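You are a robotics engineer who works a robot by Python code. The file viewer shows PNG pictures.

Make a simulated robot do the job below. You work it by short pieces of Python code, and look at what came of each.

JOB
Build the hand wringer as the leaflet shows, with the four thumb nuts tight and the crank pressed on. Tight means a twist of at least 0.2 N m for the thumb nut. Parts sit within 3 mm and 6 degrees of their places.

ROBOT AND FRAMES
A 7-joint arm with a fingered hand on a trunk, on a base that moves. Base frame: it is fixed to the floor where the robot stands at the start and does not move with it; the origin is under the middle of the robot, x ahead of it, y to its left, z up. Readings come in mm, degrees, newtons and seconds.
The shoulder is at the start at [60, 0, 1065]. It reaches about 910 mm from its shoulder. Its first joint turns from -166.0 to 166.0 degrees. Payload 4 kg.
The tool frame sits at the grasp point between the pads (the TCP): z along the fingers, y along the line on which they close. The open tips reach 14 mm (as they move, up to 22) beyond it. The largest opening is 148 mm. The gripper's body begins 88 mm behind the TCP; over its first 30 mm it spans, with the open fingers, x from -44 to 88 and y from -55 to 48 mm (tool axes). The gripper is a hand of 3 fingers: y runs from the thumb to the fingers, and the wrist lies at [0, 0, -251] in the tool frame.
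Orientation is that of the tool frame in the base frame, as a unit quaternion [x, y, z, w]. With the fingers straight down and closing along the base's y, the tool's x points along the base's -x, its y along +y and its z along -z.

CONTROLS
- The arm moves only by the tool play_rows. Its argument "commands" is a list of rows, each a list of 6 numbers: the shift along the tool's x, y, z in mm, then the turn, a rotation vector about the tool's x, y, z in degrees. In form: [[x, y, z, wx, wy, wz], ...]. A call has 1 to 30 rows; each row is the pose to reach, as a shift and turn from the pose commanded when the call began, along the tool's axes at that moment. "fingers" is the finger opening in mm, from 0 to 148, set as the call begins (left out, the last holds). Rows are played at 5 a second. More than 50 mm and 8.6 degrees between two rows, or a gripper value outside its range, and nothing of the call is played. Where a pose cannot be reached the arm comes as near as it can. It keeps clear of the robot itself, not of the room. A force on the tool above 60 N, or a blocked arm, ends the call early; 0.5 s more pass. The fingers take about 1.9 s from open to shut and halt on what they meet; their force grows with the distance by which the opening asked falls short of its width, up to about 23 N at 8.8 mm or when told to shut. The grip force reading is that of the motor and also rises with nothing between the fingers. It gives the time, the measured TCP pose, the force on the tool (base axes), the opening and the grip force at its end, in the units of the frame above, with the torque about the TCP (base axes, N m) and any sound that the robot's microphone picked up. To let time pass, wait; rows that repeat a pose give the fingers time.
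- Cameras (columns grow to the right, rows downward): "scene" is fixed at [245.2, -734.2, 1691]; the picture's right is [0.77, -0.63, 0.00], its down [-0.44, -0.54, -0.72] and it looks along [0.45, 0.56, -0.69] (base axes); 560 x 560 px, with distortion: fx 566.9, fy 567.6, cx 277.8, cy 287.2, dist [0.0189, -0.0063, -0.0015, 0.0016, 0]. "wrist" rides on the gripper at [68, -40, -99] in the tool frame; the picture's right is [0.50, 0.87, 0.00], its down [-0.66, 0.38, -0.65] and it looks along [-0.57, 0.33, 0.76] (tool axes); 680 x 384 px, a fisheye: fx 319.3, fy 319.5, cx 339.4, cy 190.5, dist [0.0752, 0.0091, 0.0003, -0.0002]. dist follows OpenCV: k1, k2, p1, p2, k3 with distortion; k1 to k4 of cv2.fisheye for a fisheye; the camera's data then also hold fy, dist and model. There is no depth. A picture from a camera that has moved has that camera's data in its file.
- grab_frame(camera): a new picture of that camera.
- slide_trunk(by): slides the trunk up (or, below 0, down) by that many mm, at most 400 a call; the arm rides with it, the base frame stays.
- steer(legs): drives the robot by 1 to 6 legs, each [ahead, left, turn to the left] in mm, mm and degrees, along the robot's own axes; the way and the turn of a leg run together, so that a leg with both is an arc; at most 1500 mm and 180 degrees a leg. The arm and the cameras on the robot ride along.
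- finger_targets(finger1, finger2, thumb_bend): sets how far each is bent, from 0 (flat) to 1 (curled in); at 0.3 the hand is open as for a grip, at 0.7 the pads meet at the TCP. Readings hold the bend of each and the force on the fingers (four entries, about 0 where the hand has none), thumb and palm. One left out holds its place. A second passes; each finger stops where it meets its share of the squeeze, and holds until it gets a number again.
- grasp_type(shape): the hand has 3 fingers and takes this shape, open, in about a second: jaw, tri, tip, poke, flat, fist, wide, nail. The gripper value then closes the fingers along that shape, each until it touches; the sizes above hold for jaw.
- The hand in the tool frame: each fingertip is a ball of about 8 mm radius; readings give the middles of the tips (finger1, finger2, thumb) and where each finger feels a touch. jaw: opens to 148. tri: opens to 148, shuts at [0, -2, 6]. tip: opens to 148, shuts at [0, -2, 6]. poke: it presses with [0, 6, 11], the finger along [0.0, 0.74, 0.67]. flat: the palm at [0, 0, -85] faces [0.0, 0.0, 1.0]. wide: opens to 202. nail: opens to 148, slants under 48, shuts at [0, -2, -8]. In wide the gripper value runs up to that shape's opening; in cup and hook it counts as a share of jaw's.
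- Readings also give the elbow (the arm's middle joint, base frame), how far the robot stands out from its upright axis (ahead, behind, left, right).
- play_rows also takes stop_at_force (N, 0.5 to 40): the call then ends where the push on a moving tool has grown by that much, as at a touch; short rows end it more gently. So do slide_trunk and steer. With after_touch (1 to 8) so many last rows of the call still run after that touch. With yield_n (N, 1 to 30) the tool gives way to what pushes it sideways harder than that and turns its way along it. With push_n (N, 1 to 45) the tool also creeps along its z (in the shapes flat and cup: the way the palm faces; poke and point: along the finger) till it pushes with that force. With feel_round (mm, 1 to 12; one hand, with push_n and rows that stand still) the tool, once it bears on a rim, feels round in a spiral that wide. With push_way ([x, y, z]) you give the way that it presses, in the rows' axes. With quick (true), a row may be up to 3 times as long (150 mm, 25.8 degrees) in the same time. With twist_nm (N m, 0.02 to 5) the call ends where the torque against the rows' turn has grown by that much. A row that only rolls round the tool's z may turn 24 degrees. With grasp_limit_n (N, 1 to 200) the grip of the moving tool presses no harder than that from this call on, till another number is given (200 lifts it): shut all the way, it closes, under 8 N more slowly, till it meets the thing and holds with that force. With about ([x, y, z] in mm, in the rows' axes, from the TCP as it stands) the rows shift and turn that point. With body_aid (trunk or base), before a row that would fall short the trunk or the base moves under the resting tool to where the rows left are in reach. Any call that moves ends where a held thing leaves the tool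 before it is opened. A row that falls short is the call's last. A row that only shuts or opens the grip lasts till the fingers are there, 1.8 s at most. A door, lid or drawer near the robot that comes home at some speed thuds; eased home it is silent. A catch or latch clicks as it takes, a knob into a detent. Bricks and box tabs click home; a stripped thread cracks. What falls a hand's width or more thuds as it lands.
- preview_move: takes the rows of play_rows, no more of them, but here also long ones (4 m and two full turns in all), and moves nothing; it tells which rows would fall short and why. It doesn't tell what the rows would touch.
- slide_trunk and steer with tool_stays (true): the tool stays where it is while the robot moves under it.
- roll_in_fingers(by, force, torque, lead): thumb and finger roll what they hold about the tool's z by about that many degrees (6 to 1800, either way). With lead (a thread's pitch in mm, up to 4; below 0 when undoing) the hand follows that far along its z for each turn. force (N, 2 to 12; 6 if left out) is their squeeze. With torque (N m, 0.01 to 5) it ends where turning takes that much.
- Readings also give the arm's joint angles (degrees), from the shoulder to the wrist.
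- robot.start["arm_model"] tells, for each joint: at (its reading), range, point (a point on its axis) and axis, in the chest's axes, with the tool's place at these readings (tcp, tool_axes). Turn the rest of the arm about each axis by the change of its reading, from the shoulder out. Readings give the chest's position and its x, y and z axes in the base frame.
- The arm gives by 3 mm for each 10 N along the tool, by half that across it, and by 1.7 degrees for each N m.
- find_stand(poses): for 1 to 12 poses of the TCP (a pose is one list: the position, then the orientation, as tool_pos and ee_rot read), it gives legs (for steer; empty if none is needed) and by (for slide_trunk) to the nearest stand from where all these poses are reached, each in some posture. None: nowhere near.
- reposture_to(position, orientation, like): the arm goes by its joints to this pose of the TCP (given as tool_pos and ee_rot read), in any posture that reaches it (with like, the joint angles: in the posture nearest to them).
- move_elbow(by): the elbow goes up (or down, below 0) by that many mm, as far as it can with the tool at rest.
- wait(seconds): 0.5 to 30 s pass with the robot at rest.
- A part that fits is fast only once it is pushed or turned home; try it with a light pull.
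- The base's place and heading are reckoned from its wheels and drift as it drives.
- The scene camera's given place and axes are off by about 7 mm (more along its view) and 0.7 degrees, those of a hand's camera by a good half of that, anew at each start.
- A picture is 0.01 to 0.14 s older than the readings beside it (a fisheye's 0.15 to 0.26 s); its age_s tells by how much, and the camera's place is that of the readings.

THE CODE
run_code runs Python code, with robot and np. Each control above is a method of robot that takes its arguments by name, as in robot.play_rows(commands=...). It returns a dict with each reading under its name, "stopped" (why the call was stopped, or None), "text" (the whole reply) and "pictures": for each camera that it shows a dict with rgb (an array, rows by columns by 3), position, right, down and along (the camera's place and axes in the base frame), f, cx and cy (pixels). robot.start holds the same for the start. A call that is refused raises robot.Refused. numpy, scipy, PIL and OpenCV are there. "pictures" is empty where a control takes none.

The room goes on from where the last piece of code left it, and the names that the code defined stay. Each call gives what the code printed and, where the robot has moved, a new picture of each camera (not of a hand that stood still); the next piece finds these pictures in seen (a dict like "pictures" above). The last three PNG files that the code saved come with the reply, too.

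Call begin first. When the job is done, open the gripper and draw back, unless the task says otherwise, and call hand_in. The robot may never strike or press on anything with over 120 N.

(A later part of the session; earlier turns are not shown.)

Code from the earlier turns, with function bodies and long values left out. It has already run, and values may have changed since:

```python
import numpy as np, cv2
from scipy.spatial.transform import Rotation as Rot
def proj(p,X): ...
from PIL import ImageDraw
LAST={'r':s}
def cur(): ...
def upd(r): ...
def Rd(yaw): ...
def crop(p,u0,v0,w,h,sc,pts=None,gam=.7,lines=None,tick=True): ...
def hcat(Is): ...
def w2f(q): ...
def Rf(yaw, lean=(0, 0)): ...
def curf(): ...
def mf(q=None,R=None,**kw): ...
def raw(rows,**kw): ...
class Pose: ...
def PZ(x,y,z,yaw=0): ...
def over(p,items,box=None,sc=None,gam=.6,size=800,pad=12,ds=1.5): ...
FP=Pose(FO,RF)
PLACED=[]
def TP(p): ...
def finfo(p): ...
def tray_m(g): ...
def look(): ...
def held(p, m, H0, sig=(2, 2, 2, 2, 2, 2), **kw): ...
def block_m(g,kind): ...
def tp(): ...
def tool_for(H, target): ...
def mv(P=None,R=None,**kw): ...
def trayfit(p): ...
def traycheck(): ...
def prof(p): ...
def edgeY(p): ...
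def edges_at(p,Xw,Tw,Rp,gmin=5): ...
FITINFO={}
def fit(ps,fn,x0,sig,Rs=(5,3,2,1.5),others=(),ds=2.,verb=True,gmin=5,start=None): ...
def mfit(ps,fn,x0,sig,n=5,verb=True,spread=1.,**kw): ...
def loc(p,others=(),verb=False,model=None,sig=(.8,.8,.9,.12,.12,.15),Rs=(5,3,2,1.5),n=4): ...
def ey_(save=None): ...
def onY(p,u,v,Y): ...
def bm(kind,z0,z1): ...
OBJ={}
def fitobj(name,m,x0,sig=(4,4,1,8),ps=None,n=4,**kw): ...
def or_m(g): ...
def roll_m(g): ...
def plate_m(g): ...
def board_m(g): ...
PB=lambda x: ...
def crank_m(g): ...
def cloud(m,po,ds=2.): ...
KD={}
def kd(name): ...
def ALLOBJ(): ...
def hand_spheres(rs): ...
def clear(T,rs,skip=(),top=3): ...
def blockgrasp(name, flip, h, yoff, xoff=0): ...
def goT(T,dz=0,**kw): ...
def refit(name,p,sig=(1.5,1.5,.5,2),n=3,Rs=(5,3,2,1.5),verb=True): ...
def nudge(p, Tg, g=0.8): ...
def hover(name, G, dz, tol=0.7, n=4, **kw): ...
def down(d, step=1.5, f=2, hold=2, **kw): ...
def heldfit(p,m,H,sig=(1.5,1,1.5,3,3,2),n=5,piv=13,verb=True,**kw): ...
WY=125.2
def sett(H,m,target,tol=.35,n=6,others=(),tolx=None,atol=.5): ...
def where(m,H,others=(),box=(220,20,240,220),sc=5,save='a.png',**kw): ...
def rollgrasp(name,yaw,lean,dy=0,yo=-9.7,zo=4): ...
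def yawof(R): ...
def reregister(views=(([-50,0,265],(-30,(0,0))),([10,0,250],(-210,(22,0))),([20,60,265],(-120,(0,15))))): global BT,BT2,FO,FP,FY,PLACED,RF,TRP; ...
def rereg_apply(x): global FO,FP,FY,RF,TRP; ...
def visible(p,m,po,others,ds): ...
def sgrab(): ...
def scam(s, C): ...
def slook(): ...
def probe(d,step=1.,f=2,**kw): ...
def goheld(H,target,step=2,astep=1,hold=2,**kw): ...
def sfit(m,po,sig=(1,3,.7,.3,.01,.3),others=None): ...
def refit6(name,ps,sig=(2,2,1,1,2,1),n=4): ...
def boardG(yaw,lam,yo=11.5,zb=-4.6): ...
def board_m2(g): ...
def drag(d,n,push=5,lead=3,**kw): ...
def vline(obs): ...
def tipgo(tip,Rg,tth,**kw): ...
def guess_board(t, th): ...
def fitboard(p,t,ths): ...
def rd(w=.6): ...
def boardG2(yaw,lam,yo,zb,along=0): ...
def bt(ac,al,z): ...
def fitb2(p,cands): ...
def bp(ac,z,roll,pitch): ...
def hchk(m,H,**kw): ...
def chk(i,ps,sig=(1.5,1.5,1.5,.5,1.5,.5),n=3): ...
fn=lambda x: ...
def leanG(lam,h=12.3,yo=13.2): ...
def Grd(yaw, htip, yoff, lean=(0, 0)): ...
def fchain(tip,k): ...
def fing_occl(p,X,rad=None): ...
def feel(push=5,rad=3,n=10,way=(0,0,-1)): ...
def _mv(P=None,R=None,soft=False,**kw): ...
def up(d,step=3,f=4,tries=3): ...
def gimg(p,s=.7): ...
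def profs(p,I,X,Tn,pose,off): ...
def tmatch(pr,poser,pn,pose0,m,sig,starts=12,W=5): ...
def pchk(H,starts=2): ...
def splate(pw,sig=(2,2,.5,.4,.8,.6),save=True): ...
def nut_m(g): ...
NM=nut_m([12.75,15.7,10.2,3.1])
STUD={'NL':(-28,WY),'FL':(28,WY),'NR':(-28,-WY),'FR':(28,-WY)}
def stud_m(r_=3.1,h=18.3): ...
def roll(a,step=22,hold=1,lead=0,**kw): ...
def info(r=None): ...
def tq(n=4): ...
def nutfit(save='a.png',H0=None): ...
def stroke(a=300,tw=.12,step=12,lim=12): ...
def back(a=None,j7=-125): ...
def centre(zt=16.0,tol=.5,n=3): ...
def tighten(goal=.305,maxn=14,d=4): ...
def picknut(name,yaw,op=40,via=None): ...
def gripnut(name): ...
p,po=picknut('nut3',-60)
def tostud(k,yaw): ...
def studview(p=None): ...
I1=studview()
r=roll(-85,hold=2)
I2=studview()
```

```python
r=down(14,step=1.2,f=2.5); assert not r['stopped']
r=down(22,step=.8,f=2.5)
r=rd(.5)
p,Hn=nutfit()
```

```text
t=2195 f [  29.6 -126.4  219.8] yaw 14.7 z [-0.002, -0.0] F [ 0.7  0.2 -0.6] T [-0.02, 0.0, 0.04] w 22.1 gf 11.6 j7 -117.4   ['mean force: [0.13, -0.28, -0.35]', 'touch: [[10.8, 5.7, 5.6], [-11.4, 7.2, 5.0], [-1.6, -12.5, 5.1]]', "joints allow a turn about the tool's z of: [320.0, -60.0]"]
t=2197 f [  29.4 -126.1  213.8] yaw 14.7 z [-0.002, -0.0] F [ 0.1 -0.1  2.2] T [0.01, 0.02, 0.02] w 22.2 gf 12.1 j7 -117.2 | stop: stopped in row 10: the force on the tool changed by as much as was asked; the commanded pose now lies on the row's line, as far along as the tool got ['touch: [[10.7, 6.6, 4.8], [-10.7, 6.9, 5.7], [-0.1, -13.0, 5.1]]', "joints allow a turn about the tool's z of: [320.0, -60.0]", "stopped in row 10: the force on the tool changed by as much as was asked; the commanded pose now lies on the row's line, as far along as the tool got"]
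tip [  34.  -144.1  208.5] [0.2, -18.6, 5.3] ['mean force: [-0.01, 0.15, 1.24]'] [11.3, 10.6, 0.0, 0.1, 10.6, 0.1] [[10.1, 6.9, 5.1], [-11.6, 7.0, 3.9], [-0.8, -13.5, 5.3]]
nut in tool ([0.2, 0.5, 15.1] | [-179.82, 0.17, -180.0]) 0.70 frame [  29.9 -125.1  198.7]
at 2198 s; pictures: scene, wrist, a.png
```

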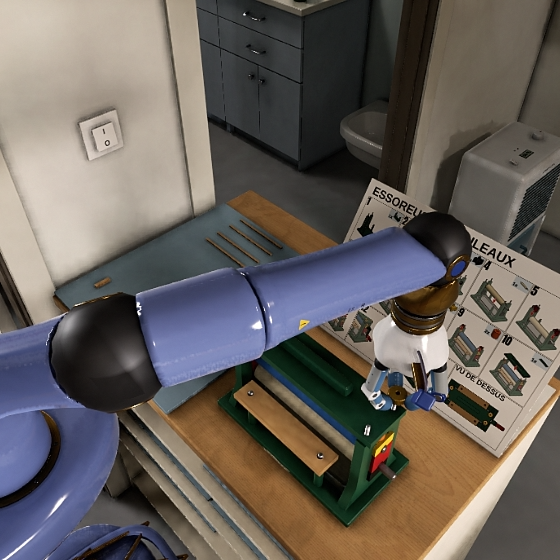

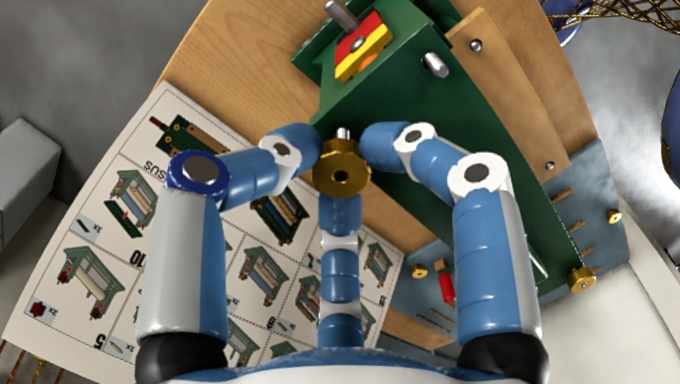

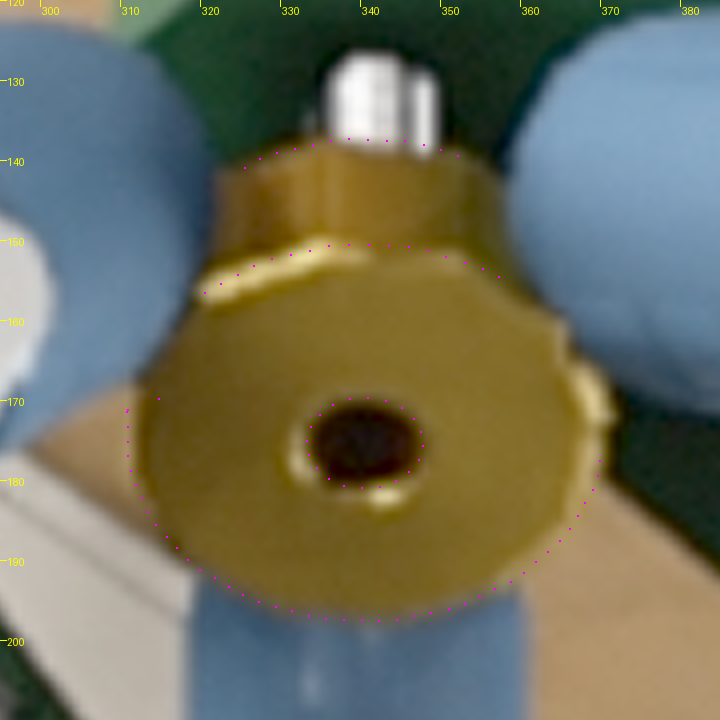

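```python
raw([[.4*k,.15*k,0,0,0,0] for k in (1,2,3,3)]); info()
r=feel(3,2)
p,Hn=nutfit()
```

```text
t=2199 [  27.1 -124.5  212.1] yaw 15 j7 -117 F [1.0, -0.3, 0.7] T [0.02, 0.03, 0.01] w 22.1 [11.8, 10.0, 0.0, 0.1, 10.9, 0.1] []
t=2219 f [  28.5 -124.6  198.7] yaw 14.7 z [-0.002, -0.0] F [ 1.5 -1.5  2.4] T [-0.02, -0.04, 0.0] w 21.8 gf 11.8 j7 -117.0   ['mean force: [0.12, -0.03, 1.45]', 'touch: [[10.8, 4.4, 6.1], [-11.4, 5.5, 5.4], [-0.7, -13.6, 6.3]]', "joints allow a turn about the tool's z of: [320.0, -60.0]", 'the tool went since the first touch: [-0.5, 0.6, 0.0]']
['mean force: [0.12, -0.03, 1.45]', 'finger forces: [10.1, 10.1, 0.1, 0.1, 12.2, 0.0]', 'touch: [[10.8, 4.4, 6.1], [-11.4, 5.5, 5.4], [-0.7, -13.6, 6.3]]', 'the tool went since the first touch: [-0.5, 0.6, 0.0]']
nut in tool ([0.3, 0.0, 14.5] | [-179.57, -0.02, 180.0]) 0.86 frame [  27.7 -124.1  183.9]
at 2219 s; pictures: scene, wrist, a.png
```

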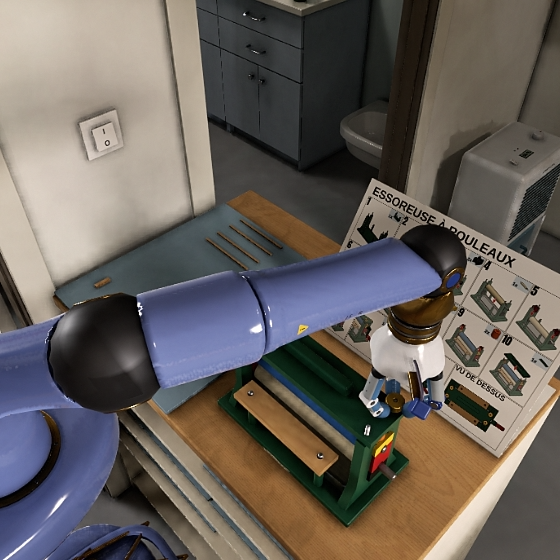

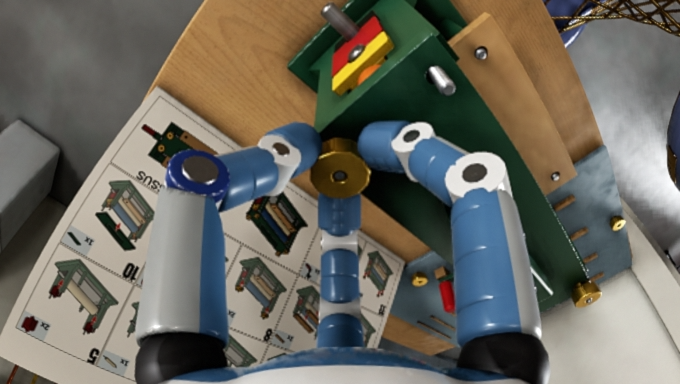

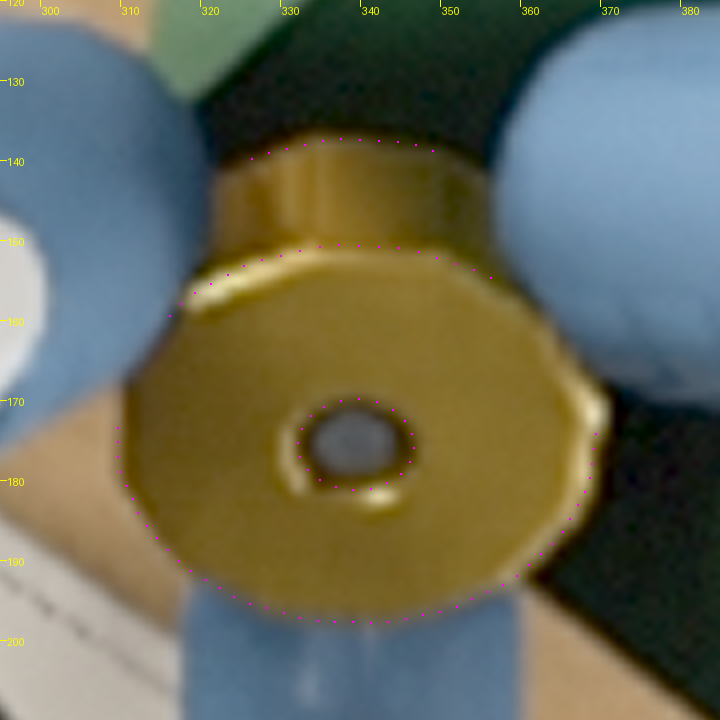

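```python
YAW0=[15]
def rundown(A=260,maxs=7,first=True):
    if first:
        r=roll(A,step=12,hold=2,push_n=3,twist_nm=.12); info(r)
        if r['stopped']: return r
    for i in range(maxs):
        back(); centre(zt=15.6,tol=.8,n=2)
        r=stroke(a=A,step=9.5,tw=.1)
        if r['stopped'] or 'out of reach' in r['text']: break
    return r
r=rundown(); tq(3)
p,Hn=nutfit()
```

```text
t=2224 [  27.8 -125.6  195.6] yaw -245 j7 116 F [0.7, -0.9, 2.9] T [-0.01, -0.03, 0.02] w 22.1 [10.7, 11.7, 0.0, 0.0, 11.2, 0.1] ['mean force: [1.34, -1.51, 2.34]']
nut in tool ([0.6, -0.5, 13.3] | [-179.79, 0.22, -180.0]) 0.77 frame [  27.5 -125.   183.4]
nut in tool ([0.8, -0.7, 13.7] | [-179.51, 0.36, -180.0]) 0.74 frame [  28.2 -125.1  184.8]
t=2238 [  27.9 -126.5  198.9] yaw -245 j7 116 F [3.4, 0.9, 0.2] T [0.01, -0.02, -0.01] w 21.3 [9.7, 10.3, 0.0, 0.0, 12.0, 0.0] ['mean force: [2.62, 0.76, -0.26]']
nut in tool ([-0.4, -0.0, 15.4] | [-179.68, -0.09, 180.0]) 0.79 frame [  27.6 -125.4  183.5]
t=2250 [  28.9 -126.3  199. ] yaw -245 j7 116 F [5.3, -2.5, -0.1] T [-0.03, -0.04, 0.03] w 19.5 [12.2, 9.7, 0.1, 0.0, 11.5, 0.0] ['mean force: [5.53, -1.71, -0.46]']
nut in tool ([-0.0, -0.9, 16.2] | [-179.8, 0.11, -180.0]) 0.80 frame [  26.9 -125.8  182.7]
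nut in tool ([-0.1, -0.3, 15.8] | [-179.66, -0.06, 180.0]) 0.78 frame [  26.8 -125.1  183.2]
t=2264 [  28.1 -126.6  198. ] yaw -245 j7 115 F [2.3, 1.0, 0.2] T [0.03, -0.01, 0.04] w 21.8 [9.8, 10.6, 0.0, 0.1, 11.5, 0.0] ['mean force: [2.77, 0.78, -0.33]']
nut in tool ([0.2, 0.7, 15.8] | [-179.91, 0.15, -180.0]) 0.75 frame [  25.9 -126.1  182.9]
t=2274 [  27.  -125.7  197.2] yaw -125 j7 6 F [0.4, 1.0, -0.5] T [0.0, -0.01, 0.17] w 20.0 [11.4, 11.0, 0.0, 0.0, 11.1, 0.0] ['stopped in row 16: the torque grew by the amount asked; the commanded pose is now the measured one']
torque [0.01, 0.003, 0.117] F [0.1, 1.6, 0.2] [11.7, 11.3, 0.1, 0.0, 11.2, 0.1]
nut in tool ([1.0, 0.8, 17.6] | [-179.49, 0.48, -180.0]) 0.48 frame [  28.5 -124.7  180. ]
at 2276 s; pictures: scene, wrist, a.png
```

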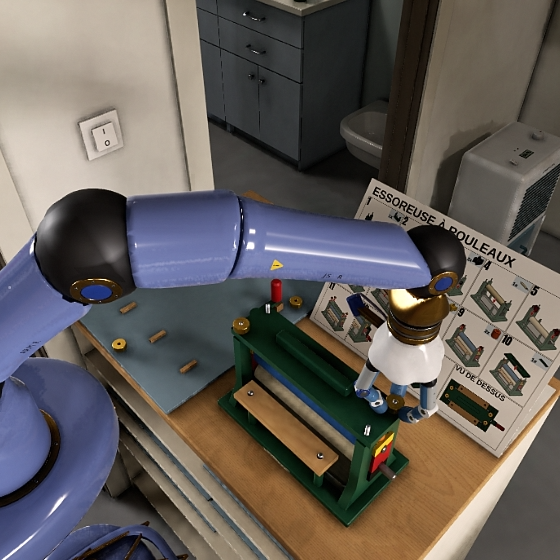

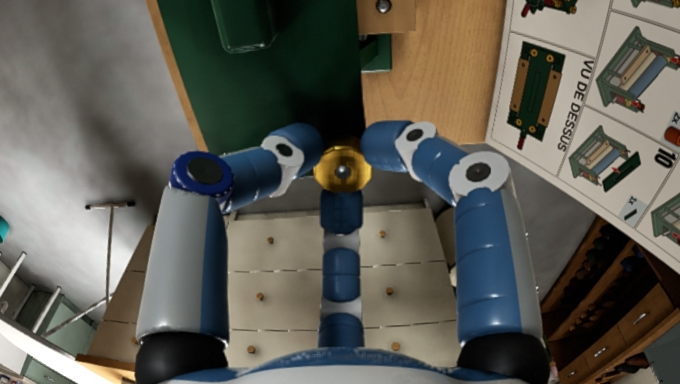

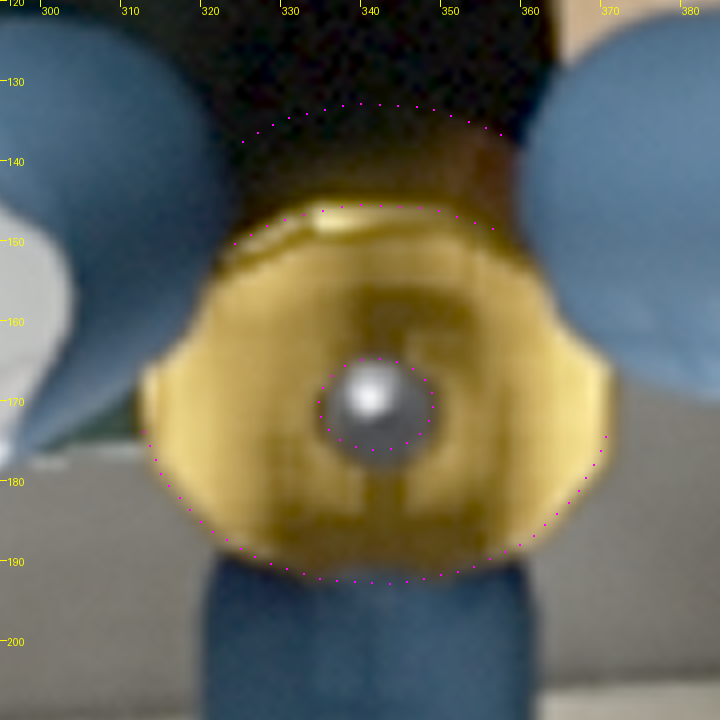

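```python
def finish(y0=-30):
    back(a=yawof(cur()[1])-y0); centre(zt=16.2,tol=.6,n=3)
    r=raw([[0]*6]*5,fingers=0,grasp_limit_n=20); t0=tq(2)
    r=roll(50,step=2.5,hold=1,twist_nm=max(.1,.22-t0)); info(r); t=tq(3)
    t=tighten(.305,maxn=16); return t
t=finish()
p,Hn=nutfit()
```

```text
nut in tool ([0.6, 1.0, 17.1] | [179.43, -0.0, -180.0]) 0.61 frame [  27.4 -124.1  181.6]
nut in tool ([0.0, -0.2, 17.0] | [179.89, -0.52, -180.0]) 0.62 frame [  27.  -125.6  181.2]
torque [-0.04, -0.01, 0.0] F [-1.0, -1.2, 0.8] [12.1, 13.1, 0.0, 0.0, 15.0, 0.0]
t=2288 [  27.2 -125.2  197.2] yaw -61 j7 -52 F [1.8, -0.8, 0.5] T [-0.01, -0.03, 0.16] w 18.7 [17.4, 21.5, 0.0, 0.0, 20.6, 0.0] ['stopped in row 14: the torque grew by the amount asked; the commanded pose is now the measured one']
torque [-0.06, -0.013, 0.18] F [2.6, -0.8, 1.0] [17.4, 21.6, 0.0, 0.0, 20.6, 0.0]
0 yaw -64.7 0.21   torque [-0.035, 0.0, 0.225] F [-0.7, 0.0, 0.2] [18.7, 19.9, 0.0, 0.0, 21.2, 0.0]
1 yaw -68.7 0.25   torque [-0.028, -0.005, 0.255] F [0.5, -0.3, 0.7] [19.0, 20.4, 0.0, 0.0, 21.0, 0.0]
2 yaw -72.8 0.25   torque [-0.018, 0.015, 0.278] F [-0.1, 0.3, 0.4] [18.7, 20.1, 0.0, 0.1, 20.8, 0.1]
3 yaw -76.5 0.25   torque [-0.028, 0.012, 0.268] F [-0.7, 0.2, 0.2] [18.6, 20.3, 0.0, 0.0, 20.1, 0.0]
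4 yaw -80.5 0.34   torque [-0.025, 0.02, 0.278] F [-0.4, -0.0, 0.4] [18.8, 20.5, 0.0, 0.1, 20.1, 0.0]
5 yaw -84.7 0.26   torque [-0.025, 0.025, 0.308] F [-0.8, -0.4, 0.6] [18.9, 20.0, 0.0, 0.0, 20.4, 0.1]
nut in tool ([0.5, 0.5, 16.3] | [179.85, 0.12, 180.0]) 0.65 frame [  28.7 -124.1  180.6]
at 2306 s; pictures: scene, wrist, a.png
```

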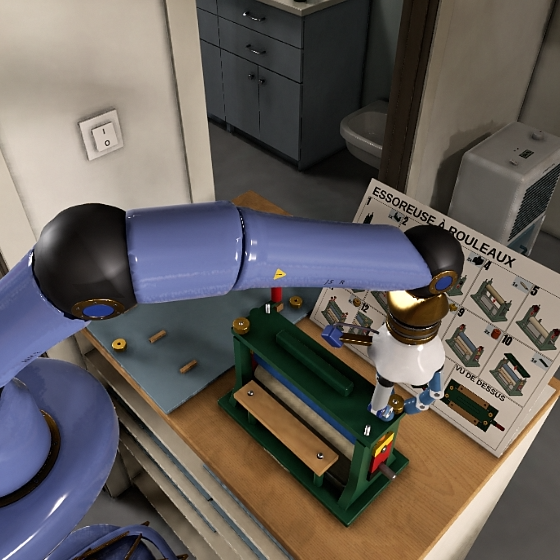

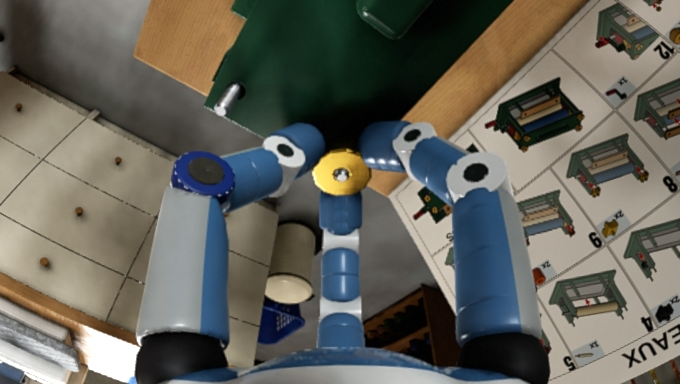

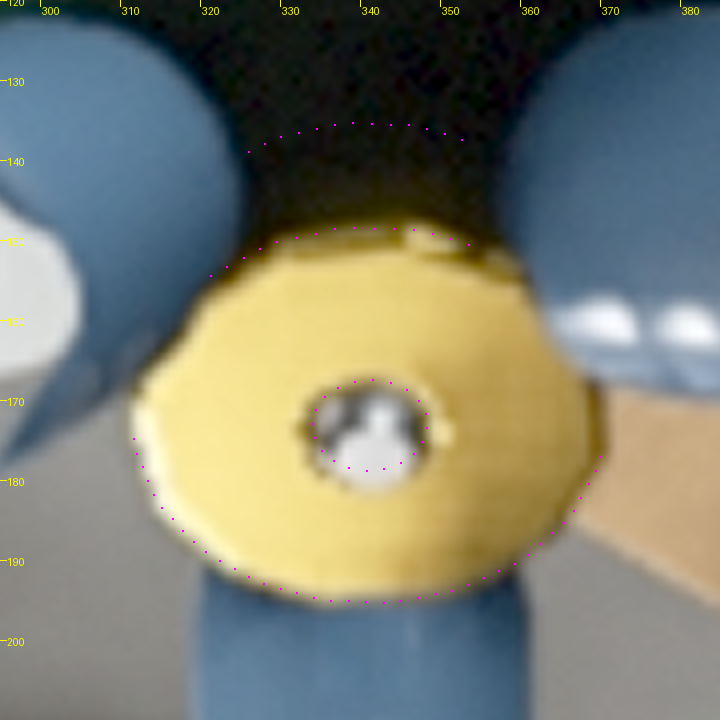

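```python
r=raw([[0]*6]*4,fingers=36); tq(4)
r=up(60)
PLACED.append((NM,FP*PZ(28,-WY,180.7)))
r=mf([-20,200,262],Rf(-60),step=25)
r=mf([-100,340,220],step=25)
print(w2f(LAST['r']['elbow']))
p,po=picknut('nut1',-60)
over(p,[(NM,po)],box=(280,80,120,120),sc=7,gam=.5,ds=1).save('a.png')
```

```text
torque [0.0, 0.002, 0.005] F [-0.2, 0.1, -0.2] [0.1, 0.0, 0.0, 0.0, 0.1, 0.0]
t=2314 f [  26.7 -124.8  256.2] yaw -85.1 z [0.003, -0.008] F [ 0.5 -0.5  0.7] T [-0.02, -0.01, 0.02] w 37.2 gf 0.1 j7 -32.3   ['mean force: [0.37, -0.13, 0.42]', "joints allow a turn about the tool's z of: [220.0, -160.0]"]
t=2318 f [-20.5 199.  265.5] yaw -60.4 z [0.003, 0.001] F [-0.3 -0.2  0.2] T [0.05, 0.0, 0.0] w 37.2 gf 0.1 j7 -28.0   ["joints allow a turn about the tool's z of: [200.0, -200.0]"]
t=2320 f [-101.2  338.5  220.3] yaw -59.8 z [0.001, 0.002] F [0.4 0.1 0.5] T [0.01, 0.01, 0.02] w 37.2 gf 0.2 j7 -15.2   ["joints allow a turn about the tool's z of: [250.0, -160.0]"]
[-378.7  264.4  622.3]
[(13.4, 'fix', 'f2.2'), (inf, 'crank', 'f1.0'), (inf, 'frame', 'f1.0')]
([-132.4, 368.3, 7.7] | [0.0, 0.0, 0.0]) 0.69
hover 4 err [-0.4 -0.4 -0.7] [0.1 0.4 0.2] thing ([-130.7, 368.5, 7.9] | [0.0, 0.0, -0.0]) score 0.68
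at 2332 s; pictures: scene, wrist, a.png
```

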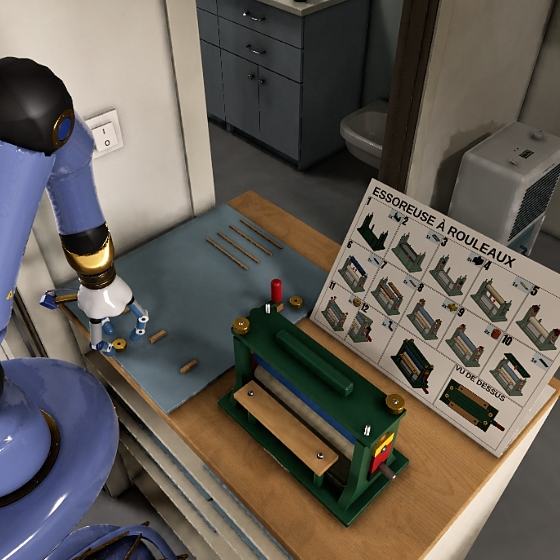

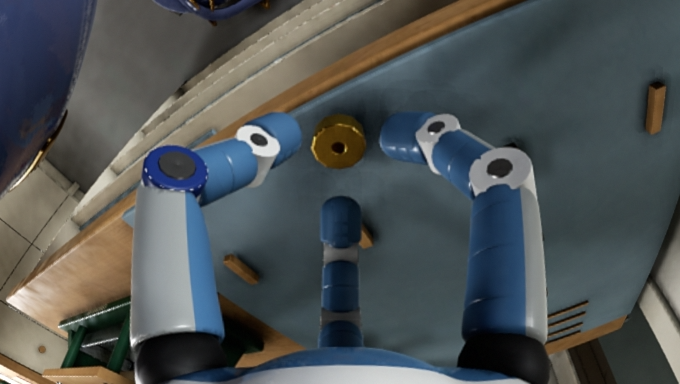

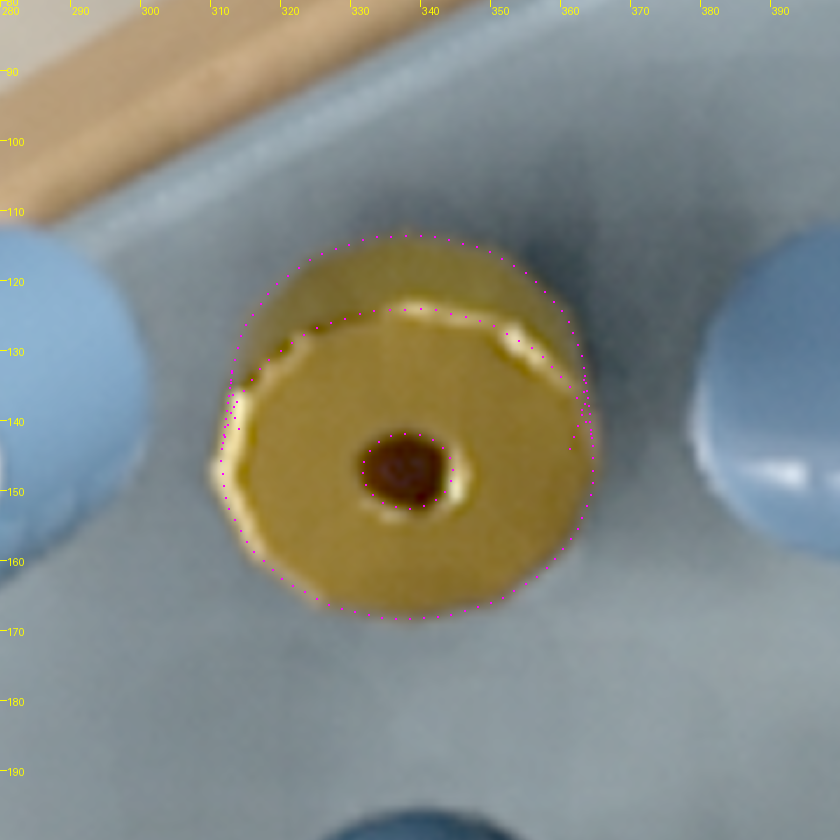

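```python
H=gripnut('nut1')
tostud('NR',-70)
I1=studview(); r=roll(-85,hold=2); info(r); I2=studview(); p,Hn=nutfit(None); hcat([I1,I2]).save('b.png')
```

```text
t=2335 f [-130.8  369.7   26.5] yaw -59.8 z [0.002, -0.004] F [0.2 0.3 0.3] T [0.01, -0.03, 0.02] w 40.4 gf 0.1 j7 46.7   ['mean force: [0.23, 0.21, -0.27]', "joints allow a turn about the tool's z of: [240.0, -240.0]"]
in tool ([-0.4, -0.7, 18.6] | [-179.77, -0.19, 120.11])
t=2339 f [-131.6  367.8   23.2] yaw -59.8 z [0.002, -0.004] F [ 0.5 -0.  -0.4] T [-0.01, 0.01, 0.0] w 31.4 gf 0.1 j7 47.4   ['mean force: [0.0, 0.45, 0.24]', "joints allow a turn about the tool's z of: [240.0, -240.0]"]
tip [-146.2  359.8   17.5] [0.4, -16.7, 5.6] ['mean force: [0.24, 0.05, -0.09]'] [10.8, 10.2, 0.0, 0.1, 10.8, 0.1] [[12.9, 6.2, 5.7], [-11.3, 7.7, 5.3], [-0.8, -12.1, 6.1]]
t=2344 f [-130.3  368.8   43.1] yaw -59.9 z [0.006, -0.006] F [-0.8  0.3 -0.1] T [0.0, 0.05, -0.03] w 21.3 gf 11.7 j7 42.1   ['mean force: [-0.22, -0.37, -0.38]', 'touch: [[11.0, 6.4, 5.6], [-11.3, 7.4, 5.1], [-0.6, -11.9, 6.3]]', "joints allow a turn about the tool's z of: [240.0, -240.0]"]
([0.3, 0.6, 15.1] | [179.56, -0.55, -180.0]) 0.826804095159071 [[-16.4, 8.5, 9.1], [15.9, 8.8, 9.7], [-0.2, -17.4, 9.3]]
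t=2355 f [ -27.9 -125.7  233.4] yaw -70.2 z [0.0, -0.003] F [-0.3 -0.7  0.1] T [0.0, -0.02, 0.0] w 21.9 gf 12.2 j7 -56.2   ['mean force: [-0.23, -0.02, -0.28]', 'touch: [[12.5, 6.5, 5.9], [-11.1, 7.0, 5.4], [0.0, -12.4, 4.5]]', "joints allow a turn about the tool's z of: [270.0, -150.0]"]
[54.7, 29.1, 20.7, 83.4, -10.7, 69.4, -56.2] [-277.1   66.4  564.7]
axis pixel [339.4 132.7]
t=2356 [ -27.3 -125.3  232.9] yaw 15 j7 -134 F [-0.4, 0.9, 0.0] T [-0.02, 0.0, -0.03] w 22.3 [10.4, 10.0, 0.1, 0.1, 10.4, 0.1] ['mean force: [0.18, 0.02, -0.44]']
axis pixel [339.4 133.2]
nut in tool ([0.8, 1.1, 14.6] | [179.94, -0.04, -180.0]) 0.83 frame [ -28.  -124.3  217.9]
at 2356 s; pictures: scene, wrist, a.png, b.png
```

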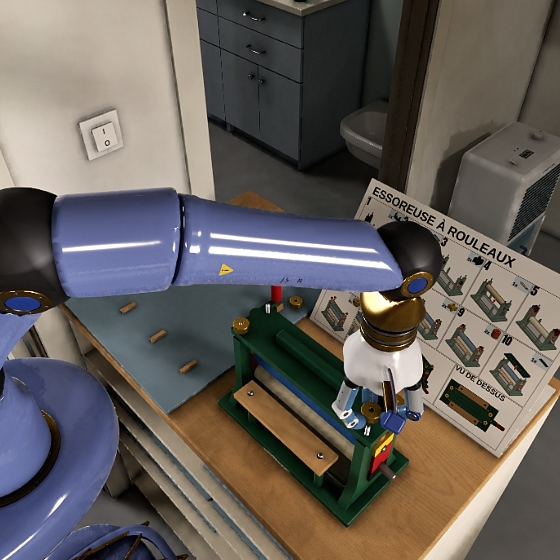

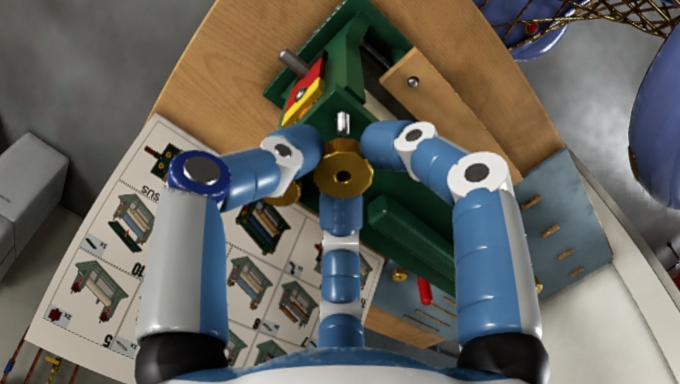

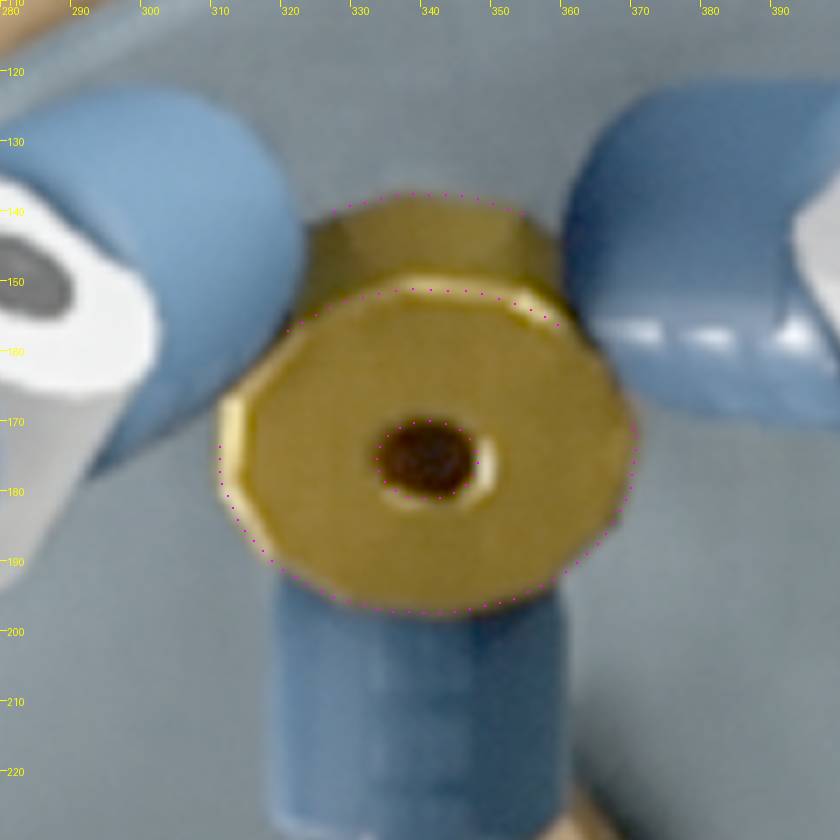

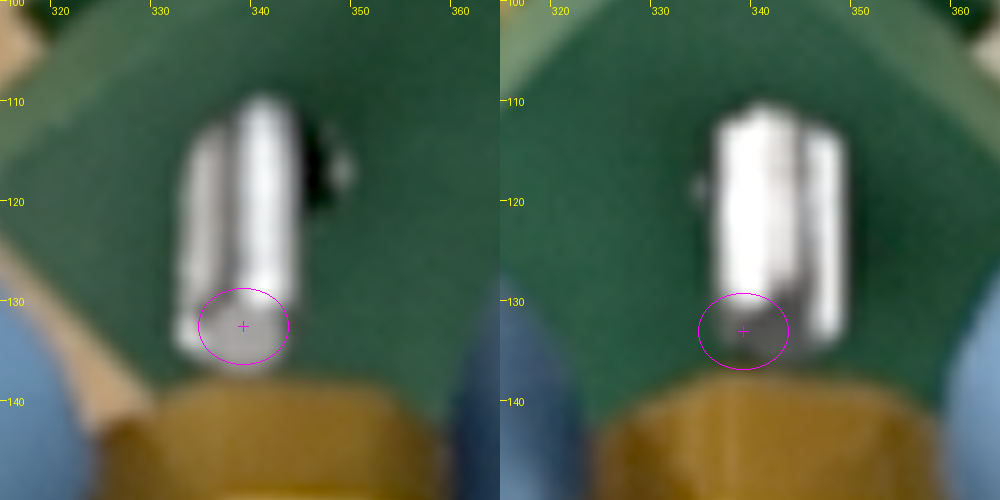

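```python
r=down(14,step=1.2,f=2.5); assert not r['stopped']
r=down(22,step=.8,f=2.5)
r=rd(.5)
p,Hn=nutfit()
```

```text
t=2359 f [ -26.8 -125.5  219.7] yaw 14.4 z [-0.002, -0.0] F [ 0.4 -0.4 -0.5] T [0.0, -0.02, 0.03] w 22.3 gf 11.9 j7 -133.0   ['mean force: [0.21, 0.63, -0.31]', 'touch: [[11.7, 5.6, 5.7], [-10.9, 7.1, 5.1], [-1.5, -12.0, 5.2]]', "joints allow a turn about the tool's z of: [360.0, -60.0]"]
t=2361 f [ -27.2 -126.2  213.7] yaw 14.4 z [-0.002, -0.002] F [-0.8 -0.2  1.1] T [0.0, 0.01, -0.01] w 21.7 gf 11.8 j7 -132.9 | stop: stopped in row 9: the force on the tool changed by as much as was asked; the commanded pose now lies on the row's line, as far along as the tool got ['touch: [[11.8, 6.2, 6.0], [-10.8, 7.2, 5.3], [-0.9, -12.2, 5.3]]', "joints allow a turn about the tool's z of: [360.0, -60.0]", "stopped in row 9: the force on the tool changed by as much as was asked; the commanded pose now lies on the row's line, as far along as the tool got"]
tip [ -23.5 -142.6  207.8] [0.7, -17.0, 6.0] ['mean force: [-1.22, -0.88, 1.42]'] [11.4, 9.4, 0.0, 0.0, 10.7, 0.0] [[11.4, 5.7, 6.0], [-11.9, 6.7, 4.7], [-1.1, -11.7, 5.9]]
nut in tool ([0.5, 0.8, 14.6] | [-179.81, -0.3, 180.0]) 0.77 frame [ -27.3 -125.1  198.7]
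at 2362 s; pictures: scene, wrist, a.png
```

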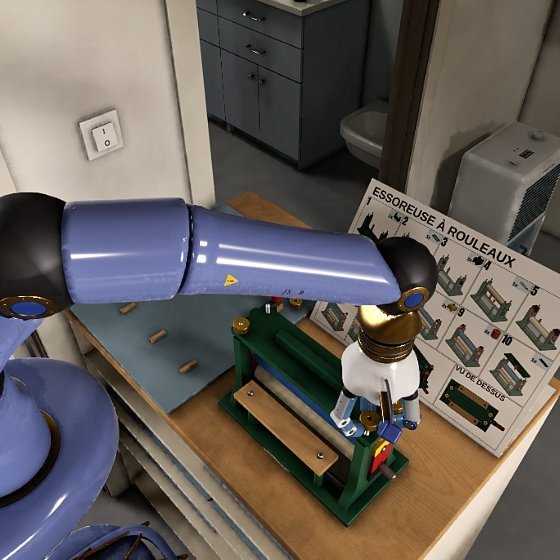

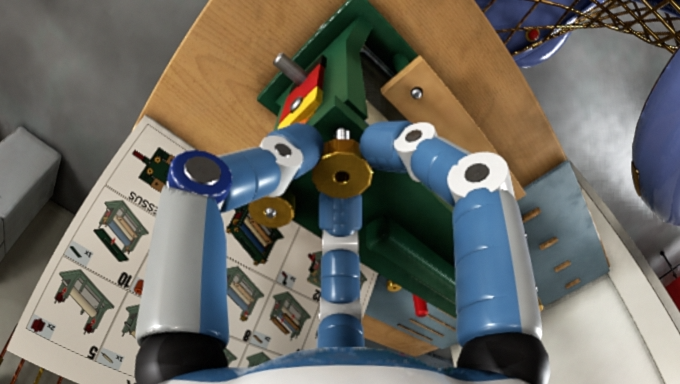

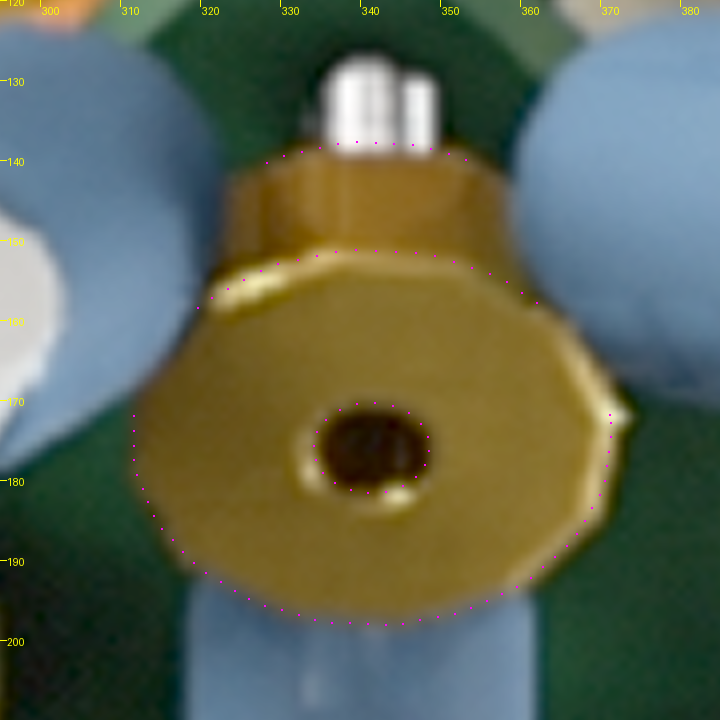

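```python
def follow(n=3):
    for i in range(n):
        F=np.mean([upd(robot.wait(seconds=.5))['contact_force'] for k in range(3)],0); F[2]=0
        if np.linalg.norm(F)>.6:
            v=cur()[1].inv().apply(F/np.linalg.norm(F)*.9); raw([np.r_[v*k/2,0,0,0] for k in (1,2,2)])
        r=down(curf()[2]-196.5,step=.8,f=2.5)
        if curf()[2]<201: return True
    return False
ok=follow(); print(ok)
p,Hn=nutfit()
```

```text
t=2365 f [ -25.8 -126.6  213.2] yaw 14.4 z [-0.002, -0.0] F [-1.2  0.6 -0.2] T [0.02, 0.03, -0.02] w 21.9 gf 12.3 j7 -132.9 | stop: stopped in row 4: the force on the tool changed by as much as was asked; the commanded pose now lies on the row's line, as far along as the tool got ['touch: [[11.1, 5.6, 4.9], [-11.0, 7.0, 4.9], [-1.0, -12.1, 4.8]]', "joints allow a turn about the tool's z of: [360.0, -60.0]", "stopped in row 4: the force on the tool changed by as much as was asked; the commanded pose now lies on the row's line, as far along as the tool got"]
t=2372 f [ -27.5 -125.3  198.4] yaw 14.4 z [0.0, 0.0] F [-0.6 -1.1 -1.9] T [-0.03, -0.05, -0.01] w 21.7 gf 11.8 j7 -132.6 | stop: stopped in row 21: the force on the tool changed by as much as was asked; the commanded pose now lies on the row's line, as far along as the tool got ['touch: [[10.8, 5.8, 5.1], [-11.4, 7.1, 5.0], [-1.4, -11.9, 5.3]]', "joints allow a turn about the tool's z of: [360.0, -60.0]", "stopped in row 21: the force on the tool changed by as much as was asked; the commanded pose now lies on the row's line, as far along as the tool got"]
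True
nut in tool ([0.5, 0.6, 14.6] | [-179.63, -0.04, 180.0]) 0.87 frame [ -28.4 -125.   184.7]
at 2372 s; pictures: scene, wrist, a.png
```

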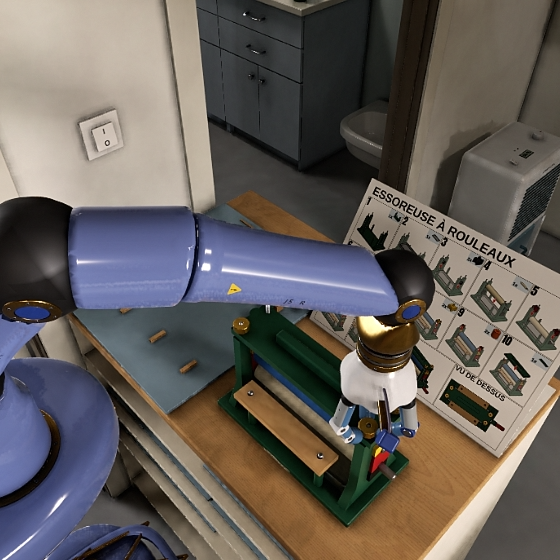

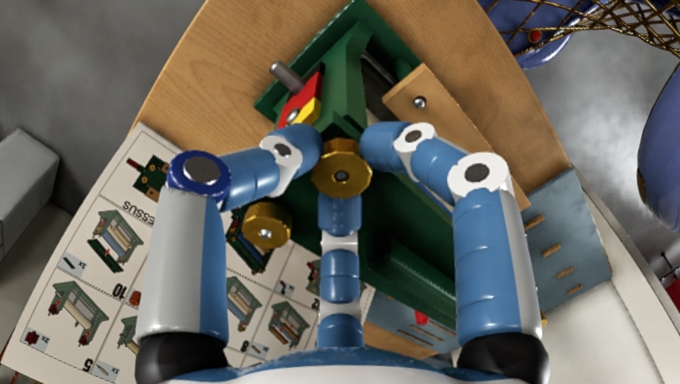

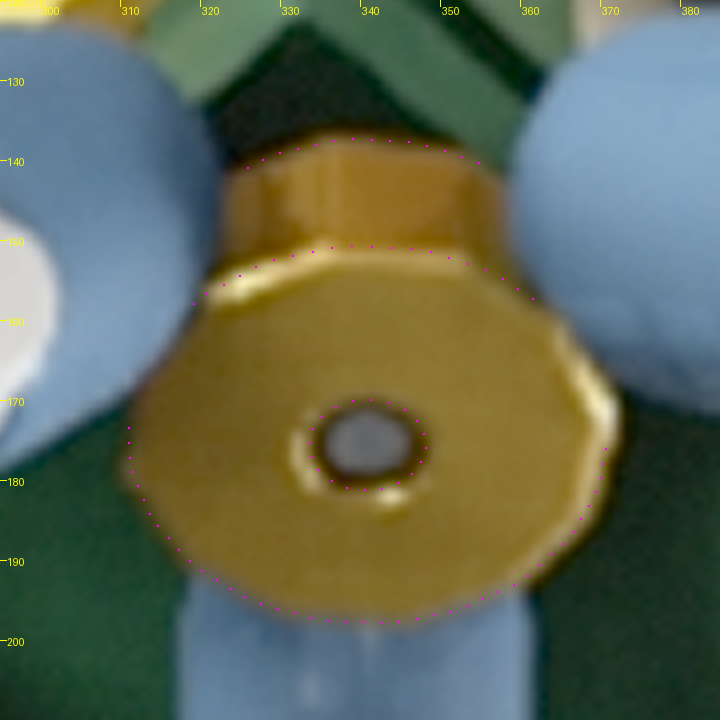

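```python
YAW0=[14]
r=rundown(); tq(3)
p,Hn=nutfit()
```

```text
t=2377 [ -28.6 -125.1  197.6] yaw -245 j7 103 F [3.9, 0.0, 3.1] T [-0.01, 0.0, 0.02] w 22.5 [10.0, 9.7, 0.0, 0.0, 12.4, 0.0] ['mean force: [3.11, -0.04, 2.63]']
nut in tool ([0.5, -0.9, 12.8] | [-179.67, 0.21, -180.0]) 0.77 frame [ -29.3 -126.5  183.5]
nut in tool ([0.6, -0.3, 13.7] | [-179.76, -0.01, 180.0]) 0.76 frame [ -28.8 -126.3  185.2]
t=2392 [ -27.4 -127.1  198.6] yaw -246 j7 103 F [3.2, 0.5, -0.2] T [-0.01, -0.02, 0.02] w 21.8 [10.2, 9.4, 0.1, 0.0, 11.3, 0.1] ['mean force: [2.36, -0.03, 0.29]']
nut in tool ([0.4, 0.5, 17.5] | [179.91, 0.13, 180.0]) 0.79 frame [ -29.2 -126.8  182.7]
nut in tool ([-0.2, -0.0, 15.6] | [179.75, -0.1, -180.0]) 0.77 frame [ -28.6 -126.1  184.3]
t=2405 [ -28.8 -126.6  197.9] yaw -246 j7 103 F [4.1, -0.5, 0.2] T [0.04, -0.03, -0.02] w 21.3 [9.6, 9.0, 0.0, 0.0, 12.6, 0.0] ['mean force: [4.05, -1.05, 0.4]']
nut in tool ([-0.3, -0.2, 15.6] | [179.9, -0.25, -180.0]) 0.80 frame [ -30.2 -125.6  183.2]
t=2419 [ -28.3 -128.6  197.7] yaw -246 j7 103 F [4.3, -2.1, 0.0] T [0.02, -0.03, 0.0] w 21.0 [10.2, 8.2, 0.0, 0.1, 12.6, 0.0] ['mean force: [4.38, -2.28, 0.11]']
nut in tool ([-0.3, -0.9, 16.1] | [179.95, 0.18, 180.0]) 0.79 frame [ -29.5 -127.3  182.4]
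nut in tool ([0.2, 0.5, 15.8] | [179.81, 0.13, 180.0]) 0.77 frame [ -29.  -125.6  183.5]
t=2430 [ -29.1 -123.   197.3] yaw -126 j7 -7 F [-1.5, 2.7, -0.4] T [-0.01, 0.01, 0.08] w 20.0 [12.3, 11.4, 0.0, 0.0, 10.0, 0.0] ['stopped in row 16: the torque grew by the amount asked; the commanded pose is now the measured one']
torque [0.023, 0.027, 0.127] F [-1.1, 2.9, -0.4] [13.3, 11.7, 0.0, 0.1, 9.7, 0.1]
nut in tool ([0.5, 1.5, 15.5] | [-179.54, 0.28, -180.0]) 0.51 frame [ -27.7 -123.   182. ]
at 2432 s; pictures: scene, wrist, a.png
```

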